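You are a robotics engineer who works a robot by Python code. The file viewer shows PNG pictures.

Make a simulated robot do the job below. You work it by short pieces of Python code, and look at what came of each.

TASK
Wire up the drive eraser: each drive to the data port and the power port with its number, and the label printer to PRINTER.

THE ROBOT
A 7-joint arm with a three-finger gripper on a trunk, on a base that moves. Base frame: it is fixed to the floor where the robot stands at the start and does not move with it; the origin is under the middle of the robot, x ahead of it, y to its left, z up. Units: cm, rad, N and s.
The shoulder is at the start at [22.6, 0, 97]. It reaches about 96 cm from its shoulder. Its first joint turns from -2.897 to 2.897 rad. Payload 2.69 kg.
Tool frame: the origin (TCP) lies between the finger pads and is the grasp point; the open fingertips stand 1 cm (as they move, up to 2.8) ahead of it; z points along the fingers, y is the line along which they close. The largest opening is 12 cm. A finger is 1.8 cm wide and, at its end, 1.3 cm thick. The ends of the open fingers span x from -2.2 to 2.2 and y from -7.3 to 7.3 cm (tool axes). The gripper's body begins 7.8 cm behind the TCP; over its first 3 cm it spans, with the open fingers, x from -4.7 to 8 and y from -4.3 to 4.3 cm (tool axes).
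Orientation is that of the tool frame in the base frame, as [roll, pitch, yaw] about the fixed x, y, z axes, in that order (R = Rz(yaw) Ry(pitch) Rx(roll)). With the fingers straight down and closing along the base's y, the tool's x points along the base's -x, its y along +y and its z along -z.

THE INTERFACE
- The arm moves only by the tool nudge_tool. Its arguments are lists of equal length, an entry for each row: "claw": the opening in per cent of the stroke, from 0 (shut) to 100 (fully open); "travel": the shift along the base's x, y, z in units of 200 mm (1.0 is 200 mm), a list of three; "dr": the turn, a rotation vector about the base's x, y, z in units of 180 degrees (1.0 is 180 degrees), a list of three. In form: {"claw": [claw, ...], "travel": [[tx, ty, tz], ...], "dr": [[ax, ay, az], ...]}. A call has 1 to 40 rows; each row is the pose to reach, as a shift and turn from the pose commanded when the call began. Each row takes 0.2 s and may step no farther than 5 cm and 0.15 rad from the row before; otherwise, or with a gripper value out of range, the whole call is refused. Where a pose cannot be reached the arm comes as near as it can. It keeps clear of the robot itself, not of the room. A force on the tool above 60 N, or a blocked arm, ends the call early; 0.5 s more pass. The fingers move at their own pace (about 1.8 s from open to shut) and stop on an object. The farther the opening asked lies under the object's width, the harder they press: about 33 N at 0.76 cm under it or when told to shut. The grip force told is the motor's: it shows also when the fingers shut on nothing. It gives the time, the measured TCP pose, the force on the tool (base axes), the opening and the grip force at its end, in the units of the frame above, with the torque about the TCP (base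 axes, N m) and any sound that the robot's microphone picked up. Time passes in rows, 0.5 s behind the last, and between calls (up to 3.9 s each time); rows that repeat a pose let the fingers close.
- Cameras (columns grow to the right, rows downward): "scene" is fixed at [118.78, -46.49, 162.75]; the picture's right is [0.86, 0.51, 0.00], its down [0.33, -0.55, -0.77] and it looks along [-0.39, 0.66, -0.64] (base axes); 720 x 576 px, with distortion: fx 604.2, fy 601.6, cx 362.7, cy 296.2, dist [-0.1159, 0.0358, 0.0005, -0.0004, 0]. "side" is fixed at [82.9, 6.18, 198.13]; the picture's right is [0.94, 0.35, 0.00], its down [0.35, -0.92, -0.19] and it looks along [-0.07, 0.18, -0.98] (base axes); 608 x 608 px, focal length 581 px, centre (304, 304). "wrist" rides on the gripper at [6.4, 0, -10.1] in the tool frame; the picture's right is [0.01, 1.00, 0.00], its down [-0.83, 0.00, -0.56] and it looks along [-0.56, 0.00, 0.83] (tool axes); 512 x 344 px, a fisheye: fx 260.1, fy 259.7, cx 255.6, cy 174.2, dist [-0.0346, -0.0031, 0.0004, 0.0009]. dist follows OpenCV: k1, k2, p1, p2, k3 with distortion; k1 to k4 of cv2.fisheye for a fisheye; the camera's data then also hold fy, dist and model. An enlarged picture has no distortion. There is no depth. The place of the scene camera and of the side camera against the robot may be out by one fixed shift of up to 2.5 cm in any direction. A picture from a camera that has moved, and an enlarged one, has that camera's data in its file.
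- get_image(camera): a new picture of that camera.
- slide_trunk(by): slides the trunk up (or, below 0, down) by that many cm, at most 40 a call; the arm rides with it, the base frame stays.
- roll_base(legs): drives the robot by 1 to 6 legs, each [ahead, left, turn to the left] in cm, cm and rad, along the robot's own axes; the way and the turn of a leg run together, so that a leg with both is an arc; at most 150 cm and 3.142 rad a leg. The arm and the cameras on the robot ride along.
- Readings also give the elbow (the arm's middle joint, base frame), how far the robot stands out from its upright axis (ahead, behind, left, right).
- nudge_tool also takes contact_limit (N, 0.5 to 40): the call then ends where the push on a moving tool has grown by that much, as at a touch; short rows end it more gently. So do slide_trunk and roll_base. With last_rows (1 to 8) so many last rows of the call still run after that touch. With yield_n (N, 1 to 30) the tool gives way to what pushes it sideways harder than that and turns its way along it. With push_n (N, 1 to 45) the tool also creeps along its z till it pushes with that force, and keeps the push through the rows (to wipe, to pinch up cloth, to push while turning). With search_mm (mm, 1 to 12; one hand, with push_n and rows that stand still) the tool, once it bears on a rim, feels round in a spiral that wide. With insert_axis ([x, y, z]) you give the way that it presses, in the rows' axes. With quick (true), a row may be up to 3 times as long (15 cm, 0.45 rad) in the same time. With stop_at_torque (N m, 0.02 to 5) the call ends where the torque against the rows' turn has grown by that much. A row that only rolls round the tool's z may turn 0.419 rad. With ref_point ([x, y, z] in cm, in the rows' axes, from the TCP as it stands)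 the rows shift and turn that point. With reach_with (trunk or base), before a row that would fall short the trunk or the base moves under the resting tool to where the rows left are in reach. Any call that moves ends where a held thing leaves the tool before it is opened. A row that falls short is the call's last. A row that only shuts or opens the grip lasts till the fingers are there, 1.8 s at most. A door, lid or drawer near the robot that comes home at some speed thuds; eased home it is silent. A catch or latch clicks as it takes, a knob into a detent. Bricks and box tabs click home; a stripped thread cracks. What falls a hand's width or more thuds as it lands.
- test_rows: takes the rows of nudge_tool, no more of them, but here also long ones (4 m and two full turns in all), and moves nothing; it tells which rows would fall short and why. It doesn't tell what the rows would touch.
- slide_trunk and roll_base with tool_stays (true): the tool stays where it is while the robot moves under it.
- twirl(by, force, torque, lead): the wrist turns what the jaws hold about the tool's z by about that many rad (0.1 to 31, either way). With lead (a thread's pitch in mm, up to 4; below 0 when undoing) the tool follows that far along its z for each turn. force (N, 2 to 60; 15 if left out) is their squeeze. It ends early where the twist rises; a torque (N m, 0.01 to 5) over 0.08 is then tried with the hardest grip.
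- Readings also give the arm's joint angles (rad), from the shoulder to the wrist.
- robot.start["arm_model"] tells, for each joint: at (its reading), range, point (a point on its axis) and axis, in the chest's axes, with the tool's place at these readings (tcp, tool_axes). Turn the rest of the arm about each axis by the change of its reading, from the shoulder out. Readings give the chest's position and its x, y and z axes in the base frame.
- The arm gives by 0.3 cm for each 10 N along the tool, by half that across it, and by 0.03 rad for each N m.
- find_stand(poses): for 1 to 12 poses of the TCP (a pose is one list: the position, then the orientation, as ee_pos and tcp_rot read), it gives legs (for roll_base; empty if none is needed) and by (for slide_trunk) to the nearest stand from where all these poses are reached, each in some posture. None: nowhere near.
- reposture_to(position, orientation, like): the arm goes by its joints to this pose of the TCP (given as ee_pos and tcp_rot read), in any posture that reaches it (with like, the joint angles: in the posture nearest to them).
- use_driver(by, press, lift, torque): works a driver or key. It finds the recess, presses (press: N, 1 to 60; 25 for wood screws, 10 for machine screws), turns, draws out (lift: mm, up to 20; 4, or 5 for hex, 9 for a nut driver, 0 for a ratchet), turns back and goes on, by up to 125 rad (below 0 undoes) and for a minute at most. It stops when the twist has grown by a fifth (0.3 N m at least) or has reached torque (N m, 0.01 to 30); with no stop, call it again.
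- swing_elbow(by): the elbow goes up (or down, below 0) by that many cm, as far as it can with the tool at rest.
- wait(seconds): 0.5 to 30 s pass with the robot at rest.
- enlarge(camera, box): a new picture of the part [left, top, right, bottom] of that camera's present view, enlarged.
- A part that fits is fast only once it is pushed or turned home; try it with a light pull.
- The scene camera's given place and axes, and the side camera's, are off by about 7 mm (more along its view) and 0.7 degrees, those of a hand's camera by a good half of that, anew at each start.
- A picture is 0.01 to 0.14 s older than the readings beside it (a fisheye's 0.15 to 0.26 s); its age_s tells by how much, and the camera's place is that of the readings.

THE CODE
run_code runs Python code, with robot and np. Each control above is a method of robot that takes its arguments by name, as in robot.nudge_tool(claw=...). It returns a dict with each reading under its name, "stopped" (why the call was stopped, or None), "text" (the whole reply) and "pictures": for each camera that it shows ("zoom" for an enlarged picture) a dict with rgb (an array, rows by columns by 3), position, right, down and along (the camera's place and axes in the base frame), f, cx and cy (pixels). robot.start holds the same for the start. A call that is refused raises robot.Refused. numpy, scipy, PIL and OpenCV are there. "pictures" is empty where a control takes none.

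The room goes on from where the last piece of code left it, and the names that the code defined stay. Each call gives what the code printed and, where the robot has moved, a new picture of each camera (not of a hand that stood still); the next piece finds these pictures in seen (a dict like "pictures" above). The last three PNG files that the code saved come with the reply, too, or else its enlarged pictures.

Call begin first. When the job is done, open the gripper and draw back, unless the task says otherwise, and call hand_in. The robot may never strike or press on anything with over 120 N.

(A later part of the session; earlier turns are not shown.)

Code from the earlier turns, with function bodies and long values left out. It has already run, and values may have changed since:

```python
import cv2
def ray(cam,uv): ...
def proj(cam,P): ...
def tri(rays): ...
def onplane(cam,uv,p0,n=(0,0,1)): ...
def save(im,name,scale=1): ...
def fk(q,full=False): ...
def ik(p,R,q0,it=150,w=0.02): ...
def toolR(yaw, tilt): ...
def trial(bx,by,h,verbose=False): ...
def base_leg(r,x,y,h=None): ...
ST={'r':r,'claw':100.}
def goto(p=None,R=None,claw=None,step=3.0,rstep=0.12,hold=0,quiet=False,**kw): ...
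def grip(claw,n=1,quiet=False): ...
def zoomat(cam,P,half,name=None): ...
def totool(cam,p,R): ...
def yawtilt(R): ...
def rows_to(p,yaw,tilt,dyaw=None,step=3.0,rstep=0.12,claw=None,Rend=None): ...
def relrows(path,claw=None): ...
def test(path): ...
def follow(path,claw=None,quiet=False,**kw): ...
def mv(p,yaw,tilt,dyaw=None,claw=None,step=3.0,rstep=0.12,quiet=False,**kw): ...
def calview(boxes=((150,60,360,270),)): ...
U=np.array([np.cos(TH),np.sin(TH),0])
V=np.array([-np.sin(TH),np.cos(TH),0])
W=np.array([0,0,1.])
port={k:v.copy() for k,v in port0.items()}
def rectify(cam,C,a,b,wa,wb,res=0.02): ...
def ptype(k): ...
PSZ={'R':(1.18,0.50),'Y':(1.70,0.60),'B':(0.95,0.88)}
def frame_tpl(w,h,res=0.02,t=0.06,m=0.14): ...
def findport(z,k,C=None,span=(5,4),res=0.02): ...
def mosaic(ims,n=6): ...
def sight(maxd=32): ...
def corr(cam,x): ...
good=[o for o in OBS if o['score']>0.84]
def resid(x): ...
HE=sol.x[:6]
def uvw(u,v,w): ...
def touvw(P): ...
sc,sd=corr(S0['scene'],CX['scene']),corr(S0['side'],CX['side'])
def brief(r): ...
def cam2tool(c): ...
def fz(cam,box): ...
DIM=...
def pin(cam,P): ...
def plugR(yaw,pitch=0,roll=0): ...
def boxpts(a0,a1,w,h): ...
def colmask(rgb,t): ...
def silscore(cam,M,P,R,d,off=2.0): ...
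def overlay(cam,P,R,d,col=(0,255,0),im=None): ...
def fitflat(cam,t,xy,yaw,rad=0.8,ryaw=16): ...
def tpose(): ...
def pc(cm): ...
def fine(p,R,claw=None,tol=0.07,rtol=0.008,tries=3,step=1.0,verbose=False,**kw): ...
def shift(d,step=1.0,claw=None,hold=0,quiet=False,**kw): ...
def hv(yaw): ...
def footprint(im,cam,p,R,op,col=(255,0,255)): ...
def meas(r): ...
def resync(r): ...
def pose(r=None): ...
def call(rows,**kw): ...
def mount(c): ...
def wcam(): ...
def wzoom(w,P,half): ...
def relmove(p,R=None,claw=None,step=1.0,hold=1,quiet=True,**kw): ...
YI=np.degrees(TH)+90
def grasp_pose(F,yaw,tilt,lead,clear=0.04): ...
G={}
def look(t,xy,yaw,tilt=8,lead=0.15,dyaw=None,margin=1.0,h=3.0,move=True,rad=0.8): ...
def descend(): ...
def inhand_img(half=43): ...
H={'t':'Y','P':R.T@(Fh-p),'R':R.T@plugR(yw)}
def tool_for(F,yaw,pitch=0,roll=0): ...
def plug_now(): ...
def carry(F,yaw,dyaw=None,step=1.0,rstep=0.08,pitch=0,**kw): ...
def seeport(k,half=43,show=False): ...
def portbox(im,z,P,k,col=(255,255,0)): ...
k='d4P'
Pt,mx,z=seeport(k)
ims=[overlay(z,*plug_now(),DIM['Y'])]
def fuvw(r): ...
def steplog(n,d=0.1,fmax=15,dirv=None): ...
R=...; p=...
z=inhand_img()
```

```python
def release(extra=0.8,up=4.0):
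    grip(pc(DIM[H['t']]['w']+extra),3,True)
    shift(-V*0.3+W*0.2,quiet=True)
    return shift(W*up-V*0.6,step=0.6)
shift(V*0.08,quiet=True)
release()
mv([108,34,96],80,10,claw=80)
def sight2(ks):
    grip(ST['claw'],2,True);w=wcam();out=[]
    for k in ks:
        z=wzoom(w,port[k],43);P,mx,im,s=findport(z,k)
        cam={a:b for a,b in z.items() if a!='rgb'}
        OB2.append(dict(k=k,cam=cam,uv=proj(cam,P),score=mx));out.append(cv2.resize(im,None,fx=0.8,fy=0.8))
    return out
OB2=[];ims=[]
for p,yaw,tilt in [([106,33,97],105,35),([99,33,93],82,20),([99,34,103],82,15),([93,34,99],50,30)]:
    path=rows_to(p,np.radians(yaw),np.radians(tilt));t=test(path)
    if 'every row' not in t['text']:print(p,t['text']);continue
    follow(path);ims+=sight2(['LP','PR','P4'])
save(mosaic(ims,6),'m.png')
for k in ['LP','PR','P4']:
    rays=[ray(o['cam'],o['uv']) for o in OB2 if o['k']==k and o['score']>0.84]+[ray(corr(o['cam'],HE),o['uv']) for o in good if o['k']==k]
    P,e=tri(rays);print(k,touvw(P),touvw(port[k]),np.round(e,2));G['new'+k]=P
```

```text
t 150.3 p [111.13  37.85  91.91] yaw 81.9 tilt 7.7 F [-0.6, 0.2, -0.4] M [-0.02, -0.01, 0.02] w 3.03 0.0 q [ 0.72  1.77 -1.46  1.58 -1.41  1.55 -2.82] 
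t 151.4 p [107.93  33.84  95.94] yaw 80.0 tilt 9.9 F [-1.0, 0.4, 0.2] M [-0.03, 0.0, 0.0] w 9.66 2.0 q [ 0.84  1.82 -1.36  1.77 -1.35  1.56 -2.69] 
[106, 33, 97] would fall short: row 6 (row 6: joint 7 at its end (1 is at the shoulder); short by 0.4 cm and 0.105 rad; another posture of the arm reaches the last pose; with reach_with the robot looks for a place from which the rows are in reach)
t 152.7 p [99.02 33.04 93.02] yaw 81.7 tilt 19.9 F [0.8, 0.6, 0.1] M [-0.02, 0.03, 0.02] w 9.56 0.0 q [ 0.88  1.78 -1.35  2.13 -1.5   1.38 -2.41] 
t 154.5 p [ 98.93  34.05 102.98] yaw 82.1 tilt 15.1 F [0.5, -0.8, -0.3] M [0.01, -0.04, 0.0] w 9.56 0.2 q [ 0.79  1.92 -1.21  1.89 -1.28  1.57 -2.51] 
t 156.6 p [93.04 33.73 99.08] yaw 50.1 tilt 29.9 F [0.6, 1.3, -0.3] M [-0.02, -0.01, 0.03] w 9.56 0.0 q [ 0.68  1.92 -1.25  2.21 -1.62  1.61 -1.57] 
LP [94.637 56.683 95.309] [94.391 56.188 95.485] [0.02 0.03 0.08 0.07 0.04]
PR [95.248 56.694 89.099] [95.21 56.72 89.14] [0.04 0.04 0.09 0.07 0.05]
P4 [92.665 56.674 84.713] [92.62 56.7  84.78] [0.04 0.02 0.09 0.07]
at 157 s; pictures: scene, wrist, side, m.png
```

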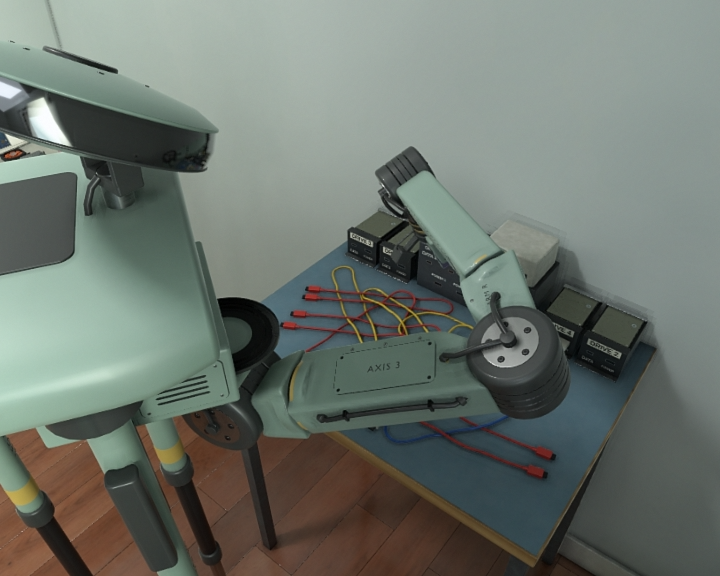

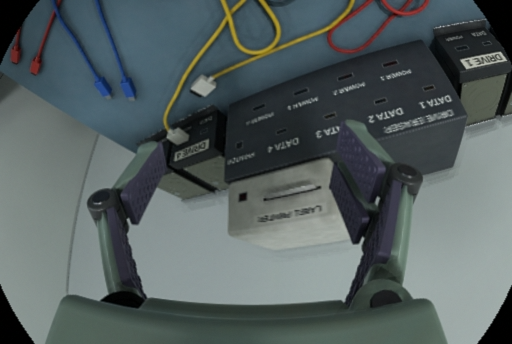

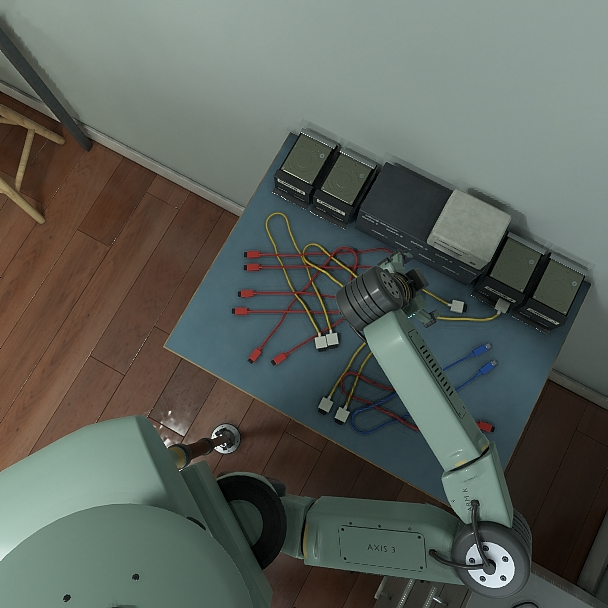

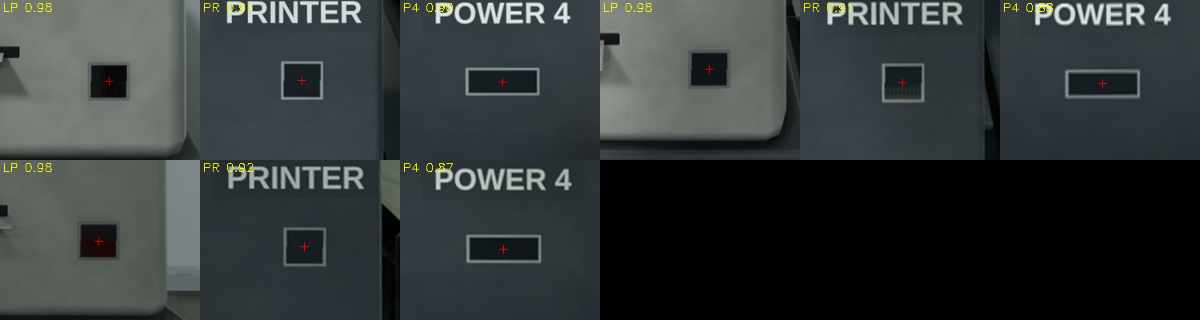

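```python
for k in ['LP','PR','P4']:port[k]=G['new'+k]
def sidept(uv,z=82.7):return onplane(sd,uv,z)
c0=sidept((457,305));print(c0,touvw(c0))
mv(c0-V*3.5-U*2+[0,0,12],0,10,claw=pc(5))
mv(c0-V*2.0-U*1.7+[0,0,6],0,12,claw=pc(5));grip(pc(5),2,True)
look('Y',c0,0,tilt=12,lead=0.15,move=False,margin=0.8)
def clearance(p,R,op):
    pts={'palm':[[x,y,z] for x in(-2.9,2.9) for y in(-4.4,4.4) for z in(-8,-14)],'block':[[-4.7,y,z] for y in(-2.2,2.2) for z in(-9,-13)],
         'knuckle':[[x,s*(op/2+2.1),-3] for x in(-2.35,2.35) for s in(1,)]+[[x,-(op/2+2.1),-3] for x in(-1.1,1.1)],'cam':[[x,y,z] for x in(5,8) for y in(-2,2) for z in(-8,-12)],
         'tip':[[x,s*(op/2+1.3),2.8] for x in(-2.2,2.2) for s in(1,)]+[[x,-(op/2+1.3),2.8] for x in(-.9,.9)]}
    for k,q in pts.items():
        Q=np.array([touvw(p+R@np.array(a)) for a in q]);i=Q[:,1].argmax();print('  ',k,'nearest panel',Q[i],'gap %.2f'%(56.7-Q[i,1]))
clearance(G['p'],G['R'],G['op'])
```

```text
[103.652  38.04   82.7  ] [97.313 52.163 82.7  ]
t 159.1 p [101.16  35.12  94.68] yaw -0.4 tilt 10.3 F [-0.2, 0.2, -0.3] M [-0.01, -0.01, -0.01] w 4.94 0.1 q [ 0.62  1.86 -1.42  1.8  -1.42  1.73 -1.06] 
t 160.2 p [101.75  36.47  88.74] yaw 0.2 tilt 11.7 F [-0.2, -0.7, 0.8] M [0.01, -0.01, -0.02] w 4.94 0.1 q [ 0.58  1.8  -1.53  1.8  -1.52  1.66 -1.05] 
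plug [104.824  37.986  82.38 ] yaw 7.1 score 0.80 q [ 0.58  1.8  -1.53  1.8  -1.52  1.66 -1.05]
   palm nearest panel [95.682 56.076 93.684] gap 0.62
   block nearest panel [97.755 54.356 95.037] gap 2.34
   knuckle nearest panel [96.375 55.434 88.679] gap 1.27
   cam nearest panel [88.848 51.744 92.042] gap 4.96
   tip nearest panel [97.606 54.938 82.975] gap 1.76
at 161 s; pictures: scene, wrist, side, o.png
```

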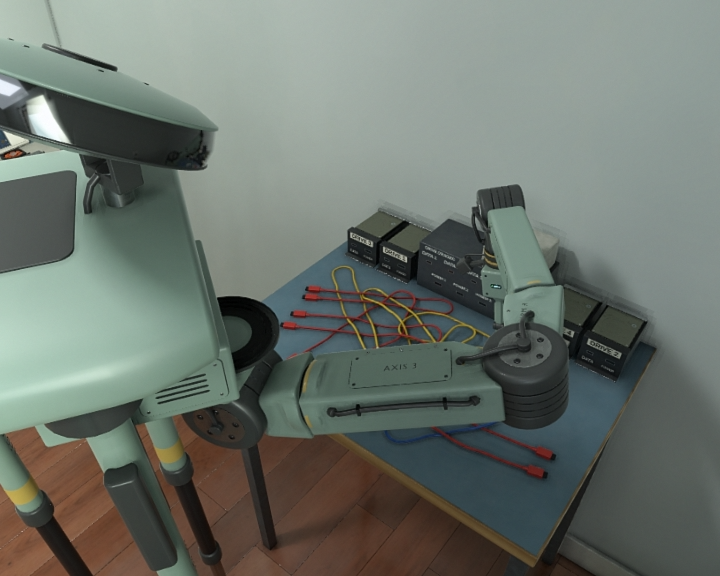

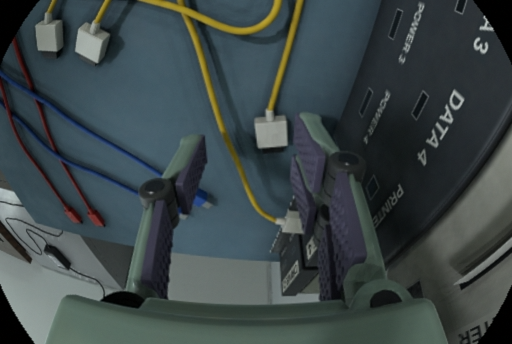

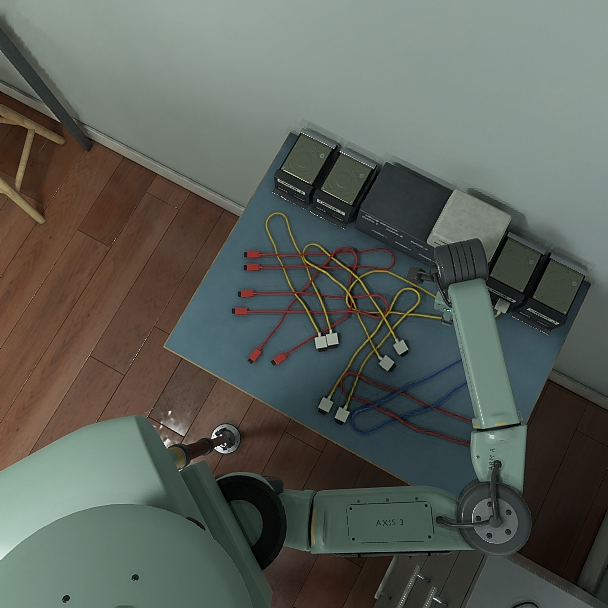

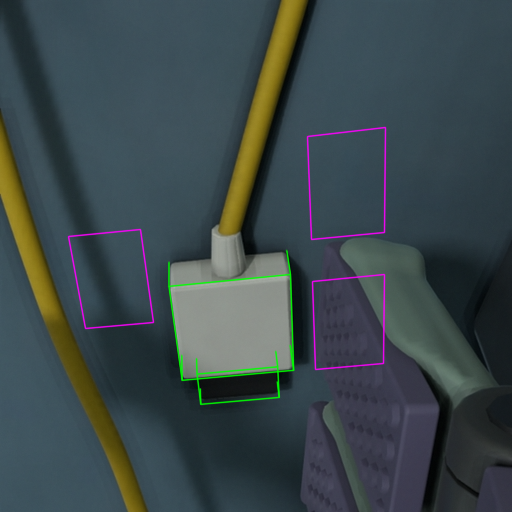

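```python
def take(squeeze=0.5,lift=2.0):
    d=DIM[G['t']]
    grip(pc(G['op']),4,True)
    relmove(G['p']+[0,0,2.0],G['R'],hold=2)
    # a second look from right above, to correct the aim
    w=wcam();z=wzoom(w,G['F']-hv(G['yaw'])*1.2,43)
    F,yw,s=fitflat(z,G['t'],(G['F']-hv(G['yaw'])*d['L']/2)[:2],G['yaw'],rad=0.2,ryaw=0)
    dd=plugR(G['yaw']).T@(F-G['F']);print('second look',dd,'%.1f'%np.degrees(yw-G['yaw']),'%.2f'%s)
    if s>0.45 and np.abs(dd).max()<0.5:
        G['p']=G['p']+(F-G['F']);G['F']=F
    r=relmove(G['p'],step=0.3,contact_limit=4,quiet=False)
    if r['stopped'] and pose()[0][2]-G['p'][2]>0.3:
        print('stopped high');save(inhand_img(60)['rgb'],'o.png');return False
    grip(pc(d['w']+0.25),2,True);r=grip(pc(d['w']-squeeze),3)
    p,R=pose();zc=d['zc']
    z=inhand_img()
    F,yw,s=fitflat(z,G['t'],(G['F']-hv(G['yaw'])*d['L']/2)[:2],G['yaw'],rad=0.2,ryaw=0)
    H.update(t=G['t'],P=R.T@(F-p),R=R.T@plugR(yw));print('in hand',H['P'],'yaw off %.1f'%np.degrees(yw-yawtilt(R)[0]),'score %.2f'%s)
    ims=[overlay(z,F,plugR(yw),d)]
    r=shift([0,0,lift],step=0.4)
    z=inhand_img();ims.append(overlay(z,*plug_now(),d));save(np.hstack(ims),'o.png')
    return True
take()
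```

```text
second look [0.059 0.016 0.   ] 0.2 0.81
t 164.8 p [101.78  37.42  85.33] yaw 7.3 tilt 12.1 F [-0.5, 0.4, 0.2] M [0.01, -0.02, -0.06] w 2.97 0.1 q [ 0.56  1.75 -1.59  1.8  -1.59  1.6  -1.16] 
t 167.0 p [101.83  37.71  85.14] yaw 7.3 tilt 12.0 F [0.2, -0.14, 0.16] M [-0.02, 0.01, -0.01] w 2.19 18.9 q [ 0.56  1.75 -1.59  1.8  -1.59  1.6  -1.16] 
in hand [-2.325 -0.074  3.412] yaw off 0.3 score 0.63
t 168.4 p [101.92  37.55  87.23] yaw 7.3 tilt 12.0 F [0.1, 0.4, -0.9] M [0.0, 0.0, 0.0] w 2.19 20.0 q [ 0.57  1.78 -1.56  1.79 -1.56  1.62 -1.18]
at 168 s; pictures: scene, wrist, side, o.png
```

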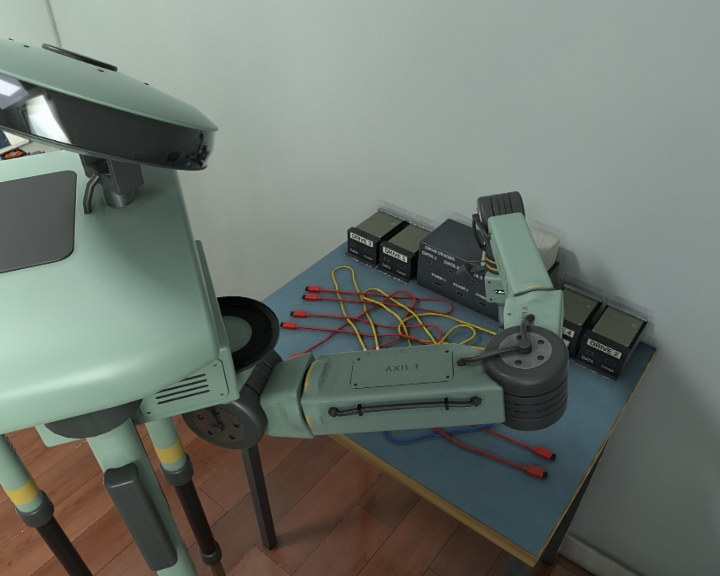

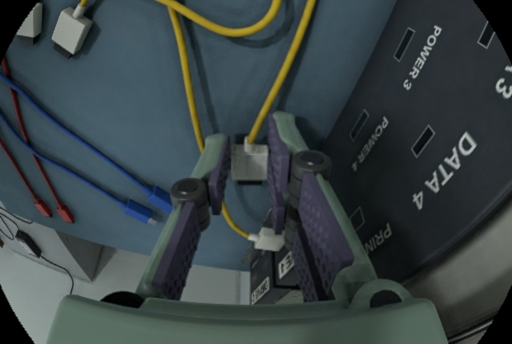

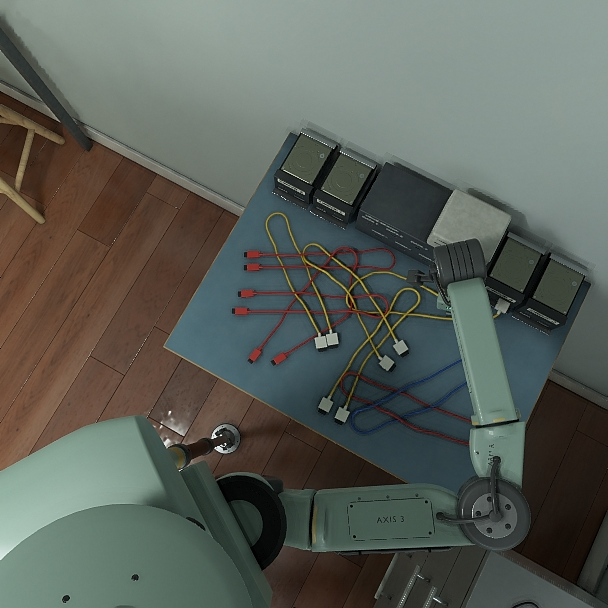

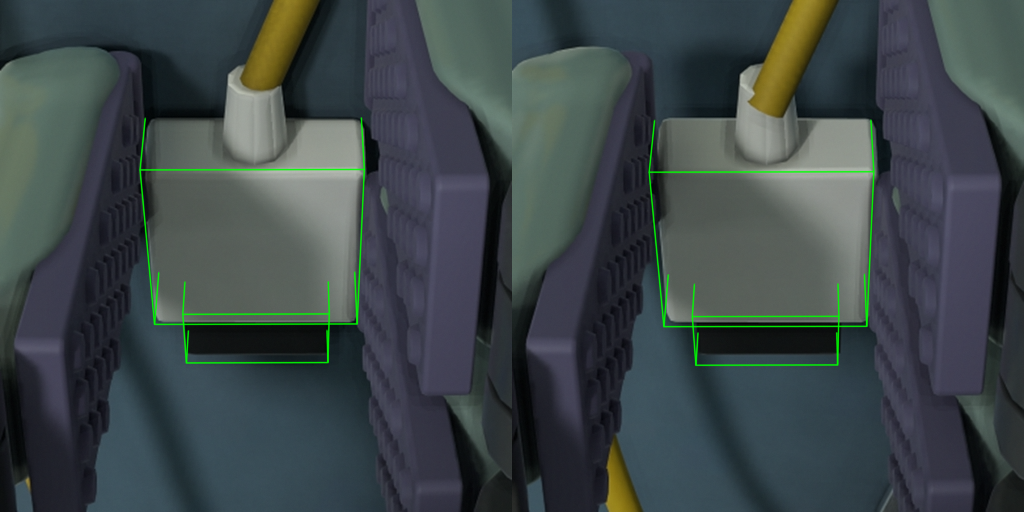

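```python
def align(k):
    global Pt
    d=DIM[H['t']]
    Pt,mx,z=seeport(k)
    if mx<0.7:Pt=port[k].copy();print('using stored port')
    p,R=tool_for(Pt-V*(d['nl']+0.9),np.radians(YI));relmove(p,R,step=0.5,contact_limit=5)
    P2,mx,z=seeport(k);im=overlay(z,*plug_now(),d)
    if mx>0.7:Pt=P2
    portbox(im,z,Pt,k)
    p,R=tool_for(Pt-V*(d['nl']+0.4),np.radians(YI));relmove(p,R,step=0.5,contact_limit=5)
    r=shift(V*0.7,step=0.1,contact_limit=3,quiet=True)
    z=inhand_img();print('gap',touvw(plug_now()[0])-touvw(Pt),'F',fuvw(r))
    save(np.hstack([im,z['rgb']]),'o.png')
shift([0,0,1.5]-V*1.5,quiet=True)
carry(port['P4']-V*4.5+W*1.0,YI,contact_limit=6)
carry(port['P4']-V*3.0,YI)
clearance(*tool_for(port['P4'],np.radians(YI)),2.2)
align('P4')
```

```text
t 173.3 p [98.58 35.66 88.74] yaw 81.4 tilt 12.1 F [-0.4, -0.2, -0.4] M [0.03, 0.0, -0.03] w 2.19 18.4 q [ 0.73  1.7  -1.43  1.98 -1.54  1.49 -2.42] 
t 174.1 p [98.71 37.29 87.35] yaw 81.3 tilt 12.0 F [1.4, 1.1, 0.6] M [0.02, 0.0, 0.05] w 2.19 19.2 q [ 0.69  1.69 -1.46  1.94 -1.56  1.47 -2.43] 
   palm nearest panel [88.162 54.895 95.989] gap 1.80
   block nearest panel [90.369 56.435 97.344] gap 0.26
   knuckle nearest panel [89.373 55.387 90.985] gap 1.31
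   cam nearest panel [90.519 47.153 94.353] gap 9.55
   tip nearest panel [90.188 56.439 85.282] gap 0.26
port P4 seen at [92.697 56.674 84.627] diff [ 0.032  0.    -0.086] score 0.91 (1.04, 1)
port P4 seen at [92.671 56.674 85.052] diff [0.007 0.    0.339] score 0.82 (1.04, 1)
t 178.0 p [99.11 39.52 87.91] yaw 81.6 tilt 12.1 F [-0.9, -1.0, 0.0] M [-0.04, -0.03, 0.01] w 2.19 18.8 q [ 0.64  1.69 -1.46  1.85 -1.56  1.48 -2.46] STOP: stopped in row 7: the force on the tool changed by as much as was asked; the commanded pose now lies on the row's line, as far along as the tool got
gap [ 0.048 -0.69   0.046] F [-0.751 -1.116  0.   ]
at 178 s; pictures: scene, wrist, side, o.png
```

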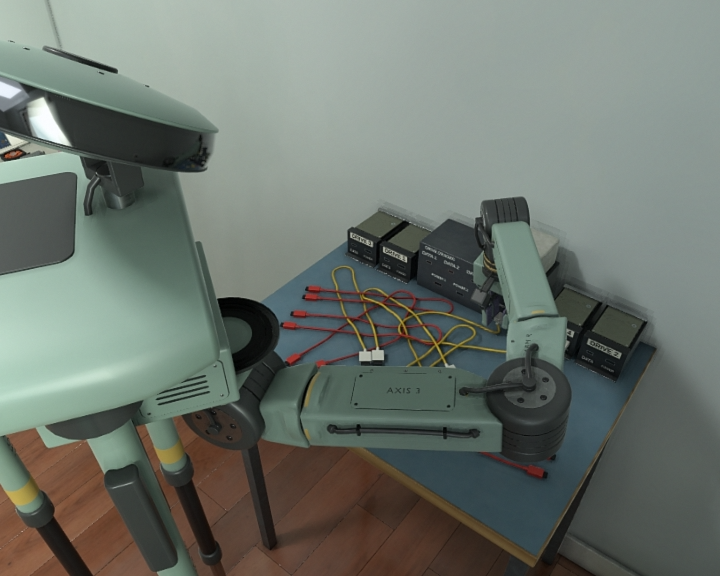

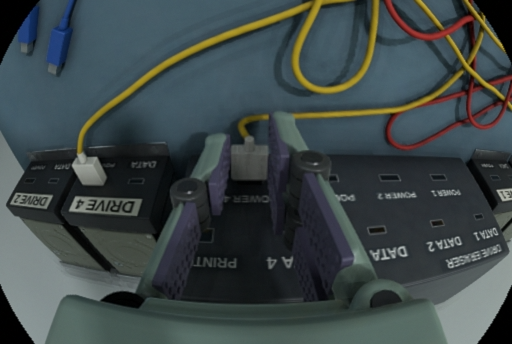

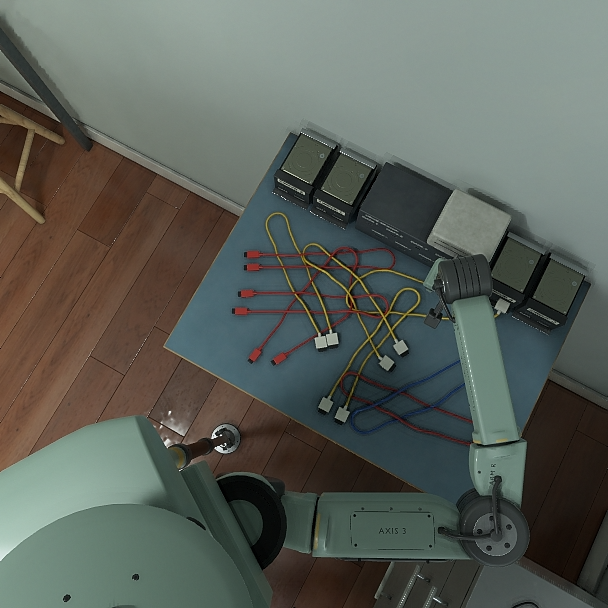

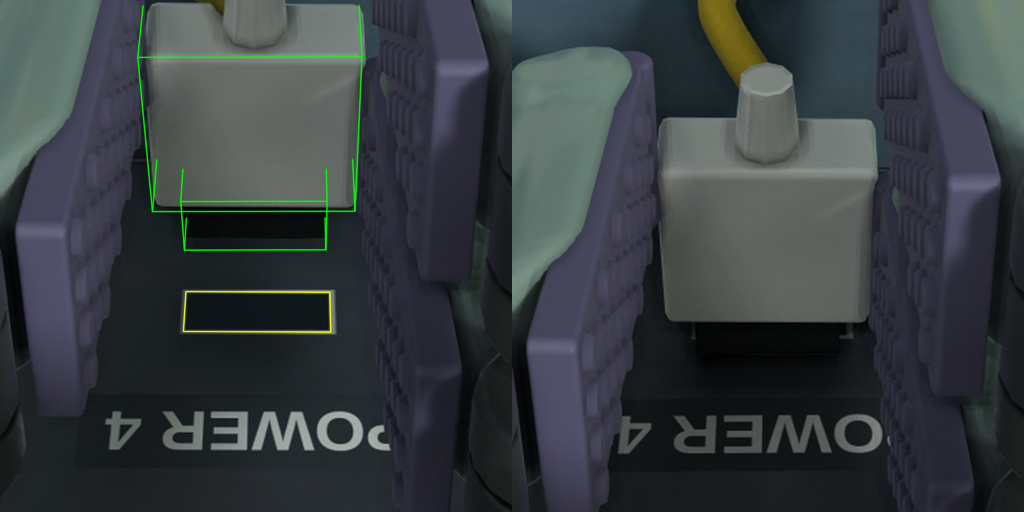

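```python
DIM['Y']['nl']=0.72;DIM['R']['nl']=0.66;DIM['B']['nl']=0.88
def heard(r):return [l for l in r['text'].split('\n') if 'heard' in l]
def touch_measure(k):
    # nose is a few mm before the panel, below the port
    global Pt
    d=DIM[H['t']]
    r=shift(V*1.0,step=0.1,contact_limit=2.5,quiet=True)
    if not r['stopped']:print('no touch');return None
    r=grip(ST['claw'],2,True);f=fuvw(r)
    w=wcam();F,Rp=plug_now();tip=F+Rp[:,0]*d['nl']
    C=port[k]+V*((tip-port[k])@V)
    z=wzoom(w,F-V*0.3,43)
    P,mx,im,s=findport(z,k,C=C,span=(3.2,2.4))
    print('touch: tip',touvw(tip),'port-tip',touvw(P-tip),'port-stored',touvw(P-port[k]),'score %.2f'%mx,'F',f)
    Pt=P
    G['im1']=portbox(overlay(z,F,Rp,d),z,P,k)
    return P-tip,mx
def enter(off):
    shift(-V*0.25,quiet=True)
    shift(off,step=0.3,hold=1,quiet=True)
    r=shift(V*0.6,step=0.1,contact_limit=3,quiet=True)
    r=grip(ST['claw'],2,True)
    z=inhand_img();print('gap',touvw(plug_now()[0])-touvw(Pt),'F',fuvw(r))
    save(np.hstack([G['im1'],z['rgb']]),'o.png')
shift(-V*0.35,quiet=True);shift(-W*0.95,step=0.3,quiet=True)
off,mx=touch_measure('P4')
if mx>0.6:enter(off)
```

```text
t 181.9 p [99.01 39.63 86.93] yaw 81.5 tilt 12.1 F [0.0, -0.8, 1.1] M [-0.04, 0.0, -0.05] w 2.19 18.8 q [ 0.64  1.68 -1.48  1.86 -1.57  1.46 -2.46] STOP: stopped in row 7: the force on the tool changed by as much as was asked; the commanded pose now lies on the row's line, as far along as the tool got
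touch: tip [92.626 56.78  84.09 ] port-tip [0.001 0.    0.54 ] port-stored [-0.037  0.106 -0.083] score 0.82 F [ 0.169 -1.127  0.63 ]
t 185.4 p [98.98 39.74 87.61] yaw 81.6 tilt 12.1 F [0.4, -0.6, 1.4] M [-0.02, -0.01, -0.03] w 2.19 18.6 q [ 0.63  1.69 -1.47  1.85 -1.56  1.47 -2.46] STOP: stopped in row 5: the force on the tool changed by as much as was asked; the commanded pose now lies on the row's line, as far along as the tool got
gap [-0.039 -0.639  0.139] F [ 0.283 -0.142  1.   ]
at 186 s; pictures: scene, wrist, side, o.png
```

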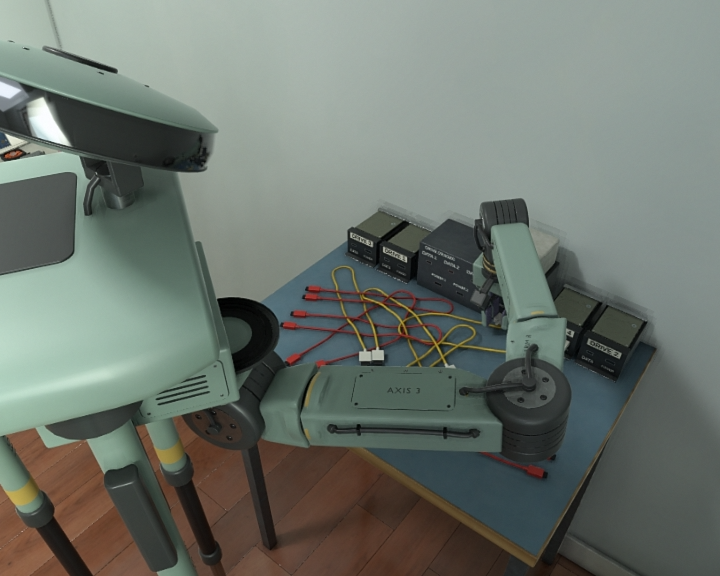

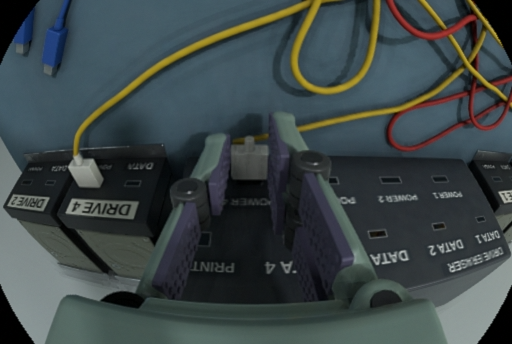

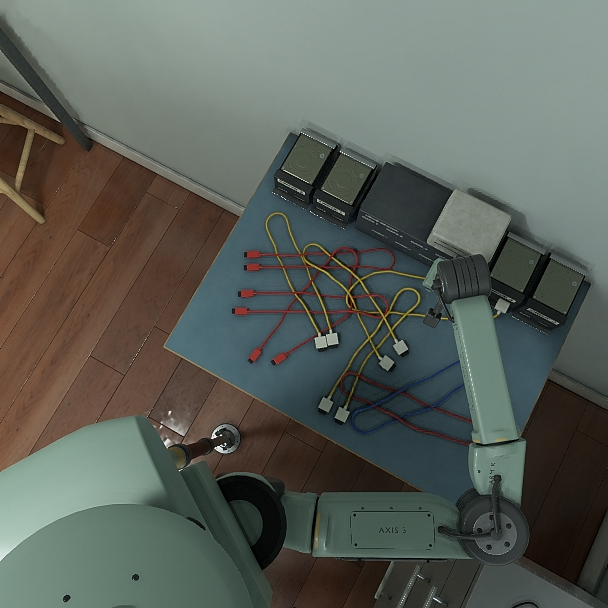

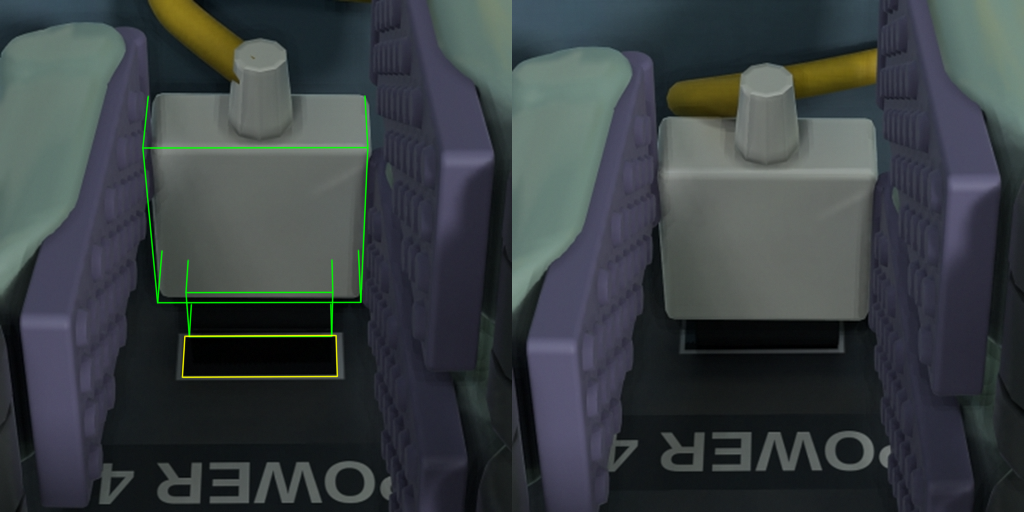

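```python
def push_home(fmax=14.5,n=14):
    snap=False
    for i in range(n):
        r=shift(V*0.15,hold=2,quiet=True);f=fuvw(r);p,R=meas(r);g=touvw(p+R@H['P'])-touvw(Pt);h=heard(r)
        snap=snap or bool(h)
        print(' ',i,'gap',g,'F',f,r['gripper_width'],r['finger_force'],h)
        if r['stopped'] or -f[1]>fmax:break
    return snap,-f[1]
def pull_test(f0):
    r=shift(-V*max(0,(f0-3))*0.038,hold=2,quiet=True)
    for i in range(6):
        r=shift(-V*0.1,hold=2,quiet=True);f=fuvw(r);p,R=meas(r)
        if f[1]>1.6:break
    print('pull',f,'gap',touvw(p+R@H['P'])-touvw(Pt),heard(r))
    shift(V*f[1]*0.04,quiet=True)
    return f[1]>1.6
def finish(extra=0.8,fmax=14.5):
    snap,f=push_home(fmax)
    if not snap:
        print('NO SNAP');save(inhand_img()['rgb'],'o.png');return False
    ok=pull_test(f);a=inhand_img()['rgb']
    if not ok:
        print('PULL FAILED');save(a,'o.png');return False
    release(extra)
    w=wcam();b=wzoom(w,Pt-V*1.5,50)['rgb'];save(np.hstack([a,b]),'o.png');return True
finish()
```

```text
0 gap [-0.089 -0.599  0.121] F [-0.002 -3.272  2.36 ] 2.19 19.1 []
  1 gap [-0.073 -0.555  0.112] F [ 0.623 -6.123  2.74 ] 2.19 19.4 []
  2 gap [ 0.038 -0.442  0.079] F [ 0.929 -7.575  2.8  ] 2.19 18.6 []
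  3 gap [ 0.102 -0.284  0.237] F [ 0.29  -9.634  2.75 ] 2.19 18.7 []
  4 gap [ 0.099 -0.249  0.231] F [ -0.13  -10.946   2.79 ] 2.19 18.7 []
  5 gap [0.001 0.075 0.037] F [ 1.185 -8.962  2.37 ] 2.19 18.6 ['heard: snap']
  6 gap [0.057 0.154 0.137] F [ 0.386 -9.237  2.07 ] 2.19 18.8 []
  7 gap [0.066 0.16  0.141] F [ -0.029 -11.447   2.55 ] 2.19 18.6 []
  8 gap [-0.038  0.038  0.134] F [  0.86  -15.169   2.69 ] 2.19 19.0 []
pull [0.59  3.547 1.78 ] gap [0.025 0.036 0.146] []
t 198.1 p [99.08 39.69 91.82] yaw 81.4 tilt 12.2 F [-0.4, -0.4, -0.5] M [-0.01, 0.01, -0.02] w 3.04 0.0 q [ 0.63  1.74 -1.41  1.82 -1.49  1.52 -2.48]
at 198 s; pictures: scene, wrist, side, o.png
```

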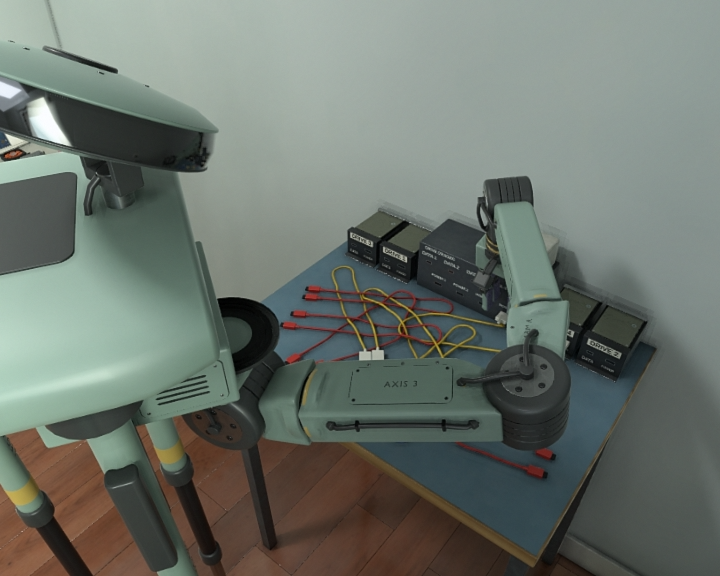

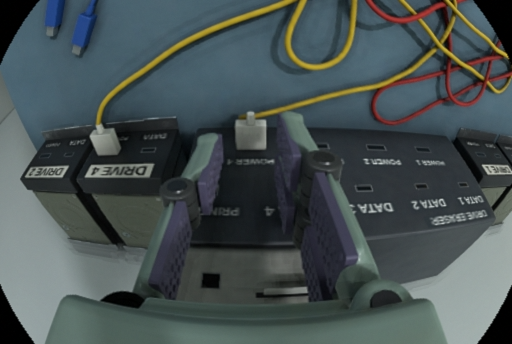

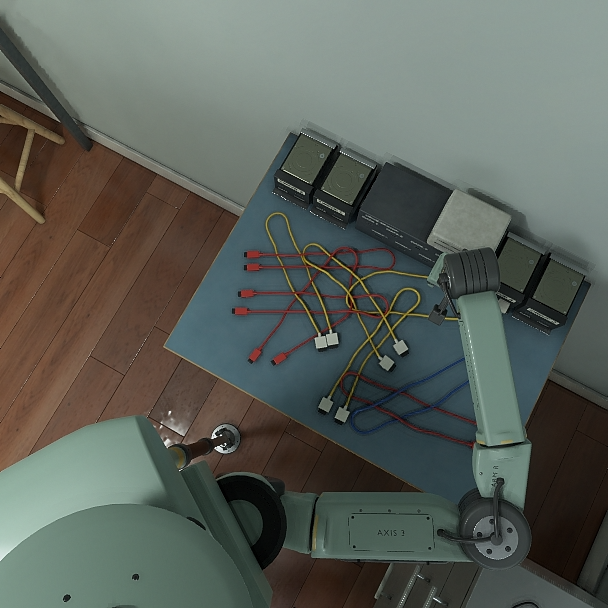

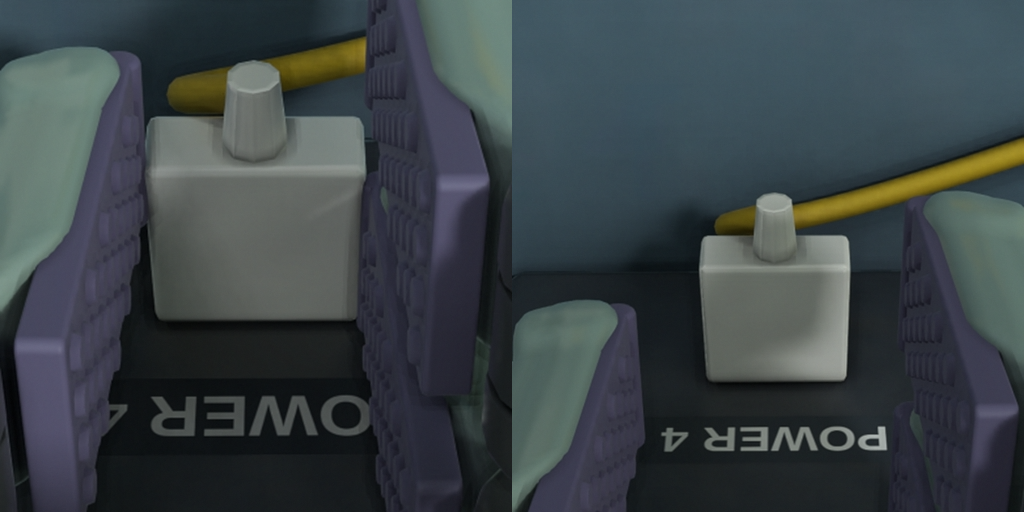

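```python
mv([97,32,93],82,20,claw=80)
mv([97,35,91],45,35,claw=80);grip(80,2,True)
w=wcam();a=wzoom(w,port['P4']-V*2.5-W*1,43)
mv([101,33,91],110,40,claw=80);grip(80,2,True)
w=wcam();b=wzoom(w,port['P4']-V*2.5-W*1,43)
save(np.hstack([a['rgb'][::-1,::-1],b['rgb'][::-1,::-1]]),'o.png')
```

```text
t 199.2 p [96.91 31.89 93.03] yaw 82.3 tilt 20.1 F [0.0, 0.2, 0.3] M [-0.02, -0.04, 0.01] w 9.68 1.4 q [ 0.87  1.73 -1.31  2.19 -1.54  1.44 -2.35] 
t 200.9 p [97.03 34.92 90.81] yaw 44.8 tilt 35.1 F [-0.2, -0.3, -0.6] M [0.0, 0.02, -0.01] w 9.61 0.0 q [ 0.69  1.82 -1.48  2.27 -1.93  1.55 -1.44] 
t 203.7 p [100.84  33.28  91.01] yaw 105.9 tilt 39.9 F [-0.2, -0.8, 0.3] M [-0.02, 0.02, 0.01] w 9.61 0.1 q [ 1.13  1.59 -1.41  2.21 -1.54  1.   -3.01] 
    ['out of reach, approached as far as the arm can: row 10 (row 10: joint 7 at its end (1 is at the shoulder); short by 0.3 cm and 0.07 rad)']
at 204 s; pictures: scene, wrist, side, o.png
```

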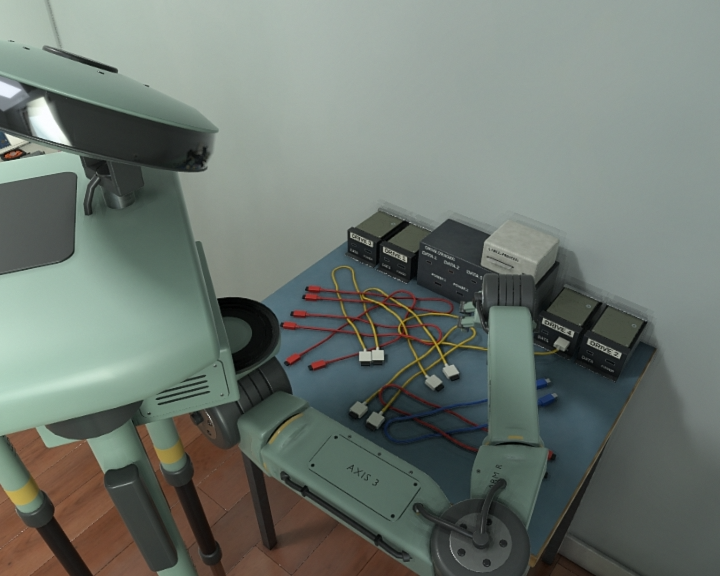

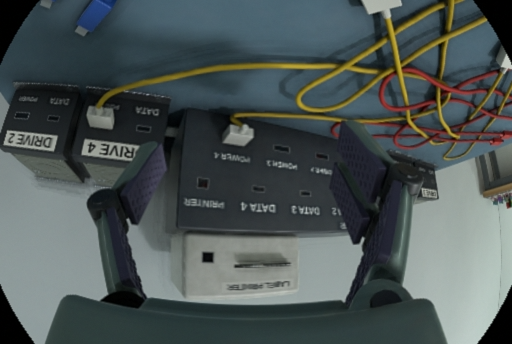

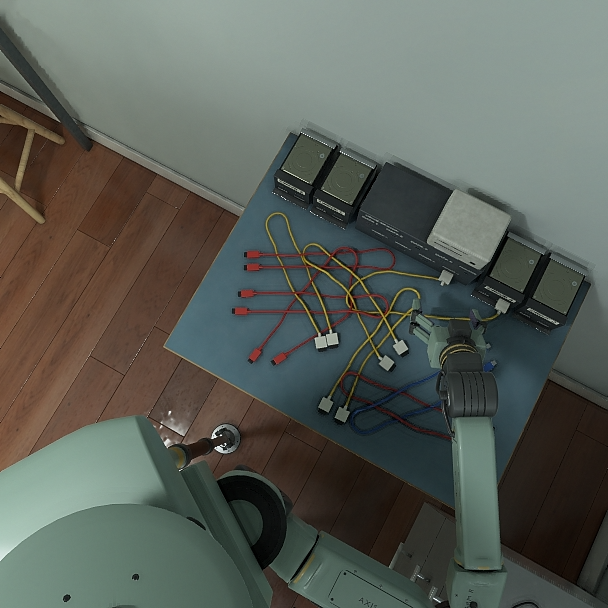

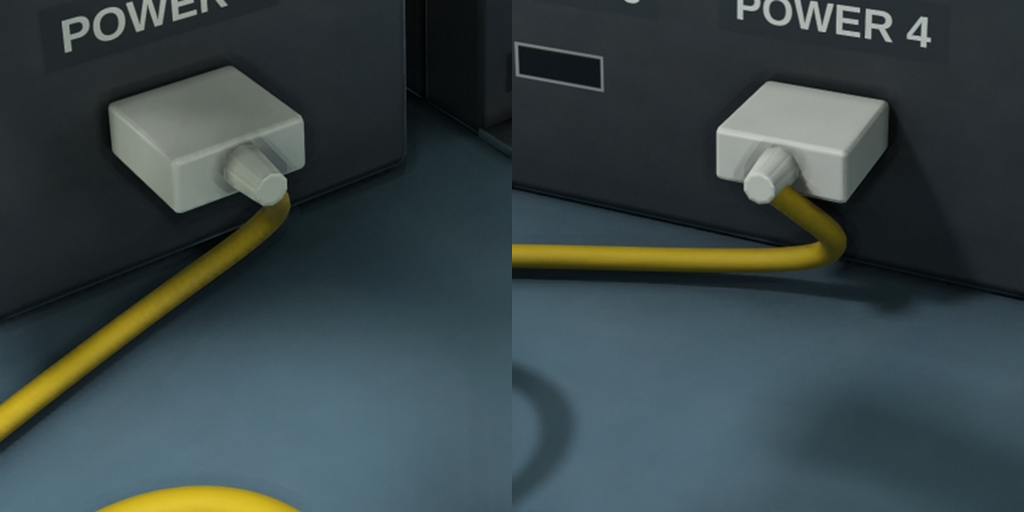

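```python
mv([112,28,96],40,5,claw=50)
a=fz('side',[215,200,435,420]);b=fz('side',[310,255,440,385])
```

```text
t 206.7 p [111.94  27.93  96.  ] yaw 40.1 tilt 4.8 F [0.3, -0.5, 0.6] M [0.03, 0.02, -0.03] w 5.97 0.1 q [ 0.96  1.92 -1.42  1.79 -1.26  1.59 -2.1 ]
at 207 s; pictures: scene, wrist, side, 454_zoom.png, 455_zoom.png
```

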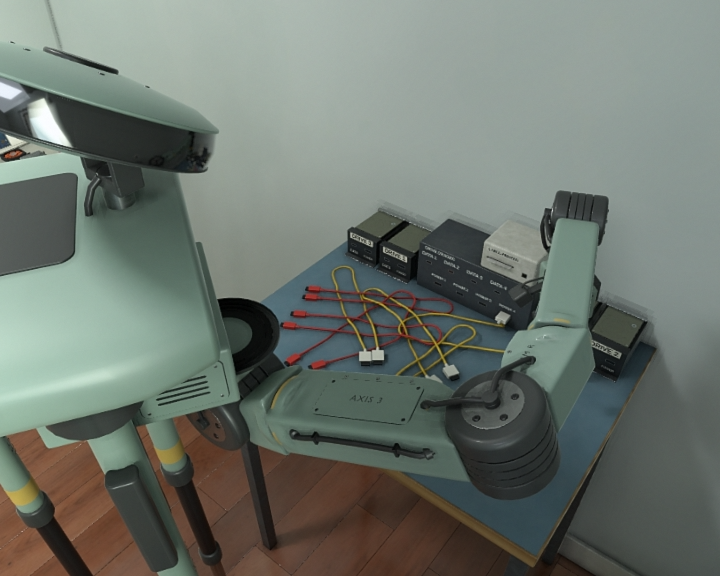

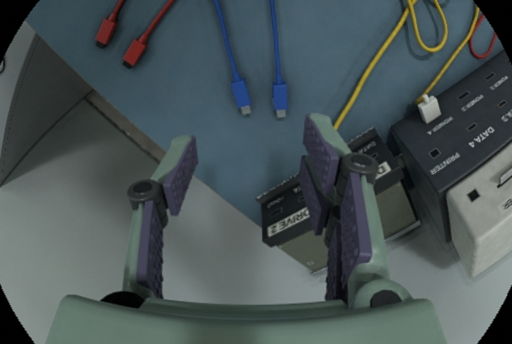

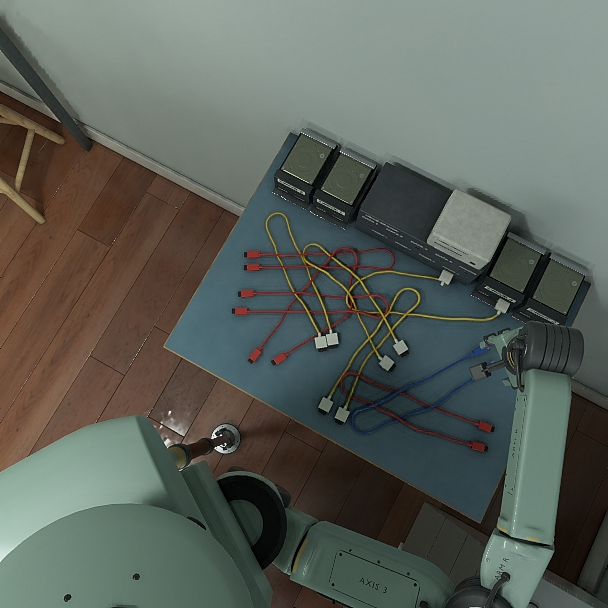

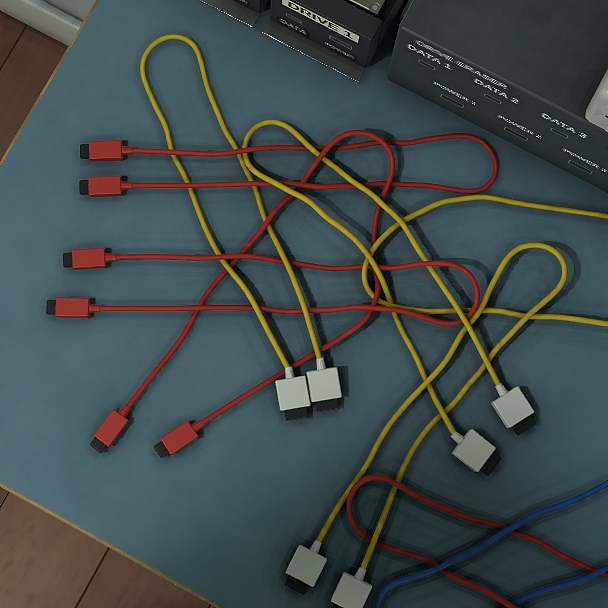

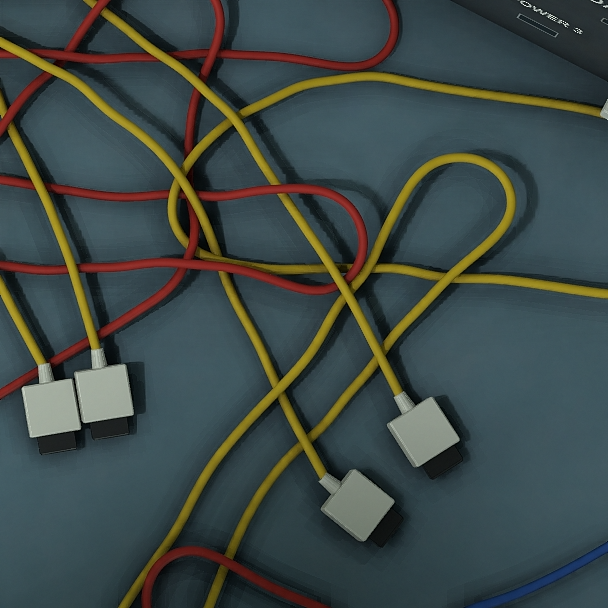

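```python
c0=onplane(b,(423,432),82.7);h0=onplane(b,(403,402),82.7);y0=np.degrees(np.arctan2(*(c0-h0)[1::-1]));print(c0,y0)
mv(c0+[0,0,10]-hv(np.radians(y0))*2,y0,12,quiet=True)
look('Y',c0,y0,tilt=12,lead=0.12,margin=0.8)
```

```text
[95.746 26.001 82.7  ] -37.289319592435696
plug [96.645 25.492 82.38 ] yaw -37.4 score 0.76 q [ 0.65  1.92 -1.54  2.1  -1.3   1.63 -0.2 ]
at 211 s; pictures: scene, wrist, side, o.png
```

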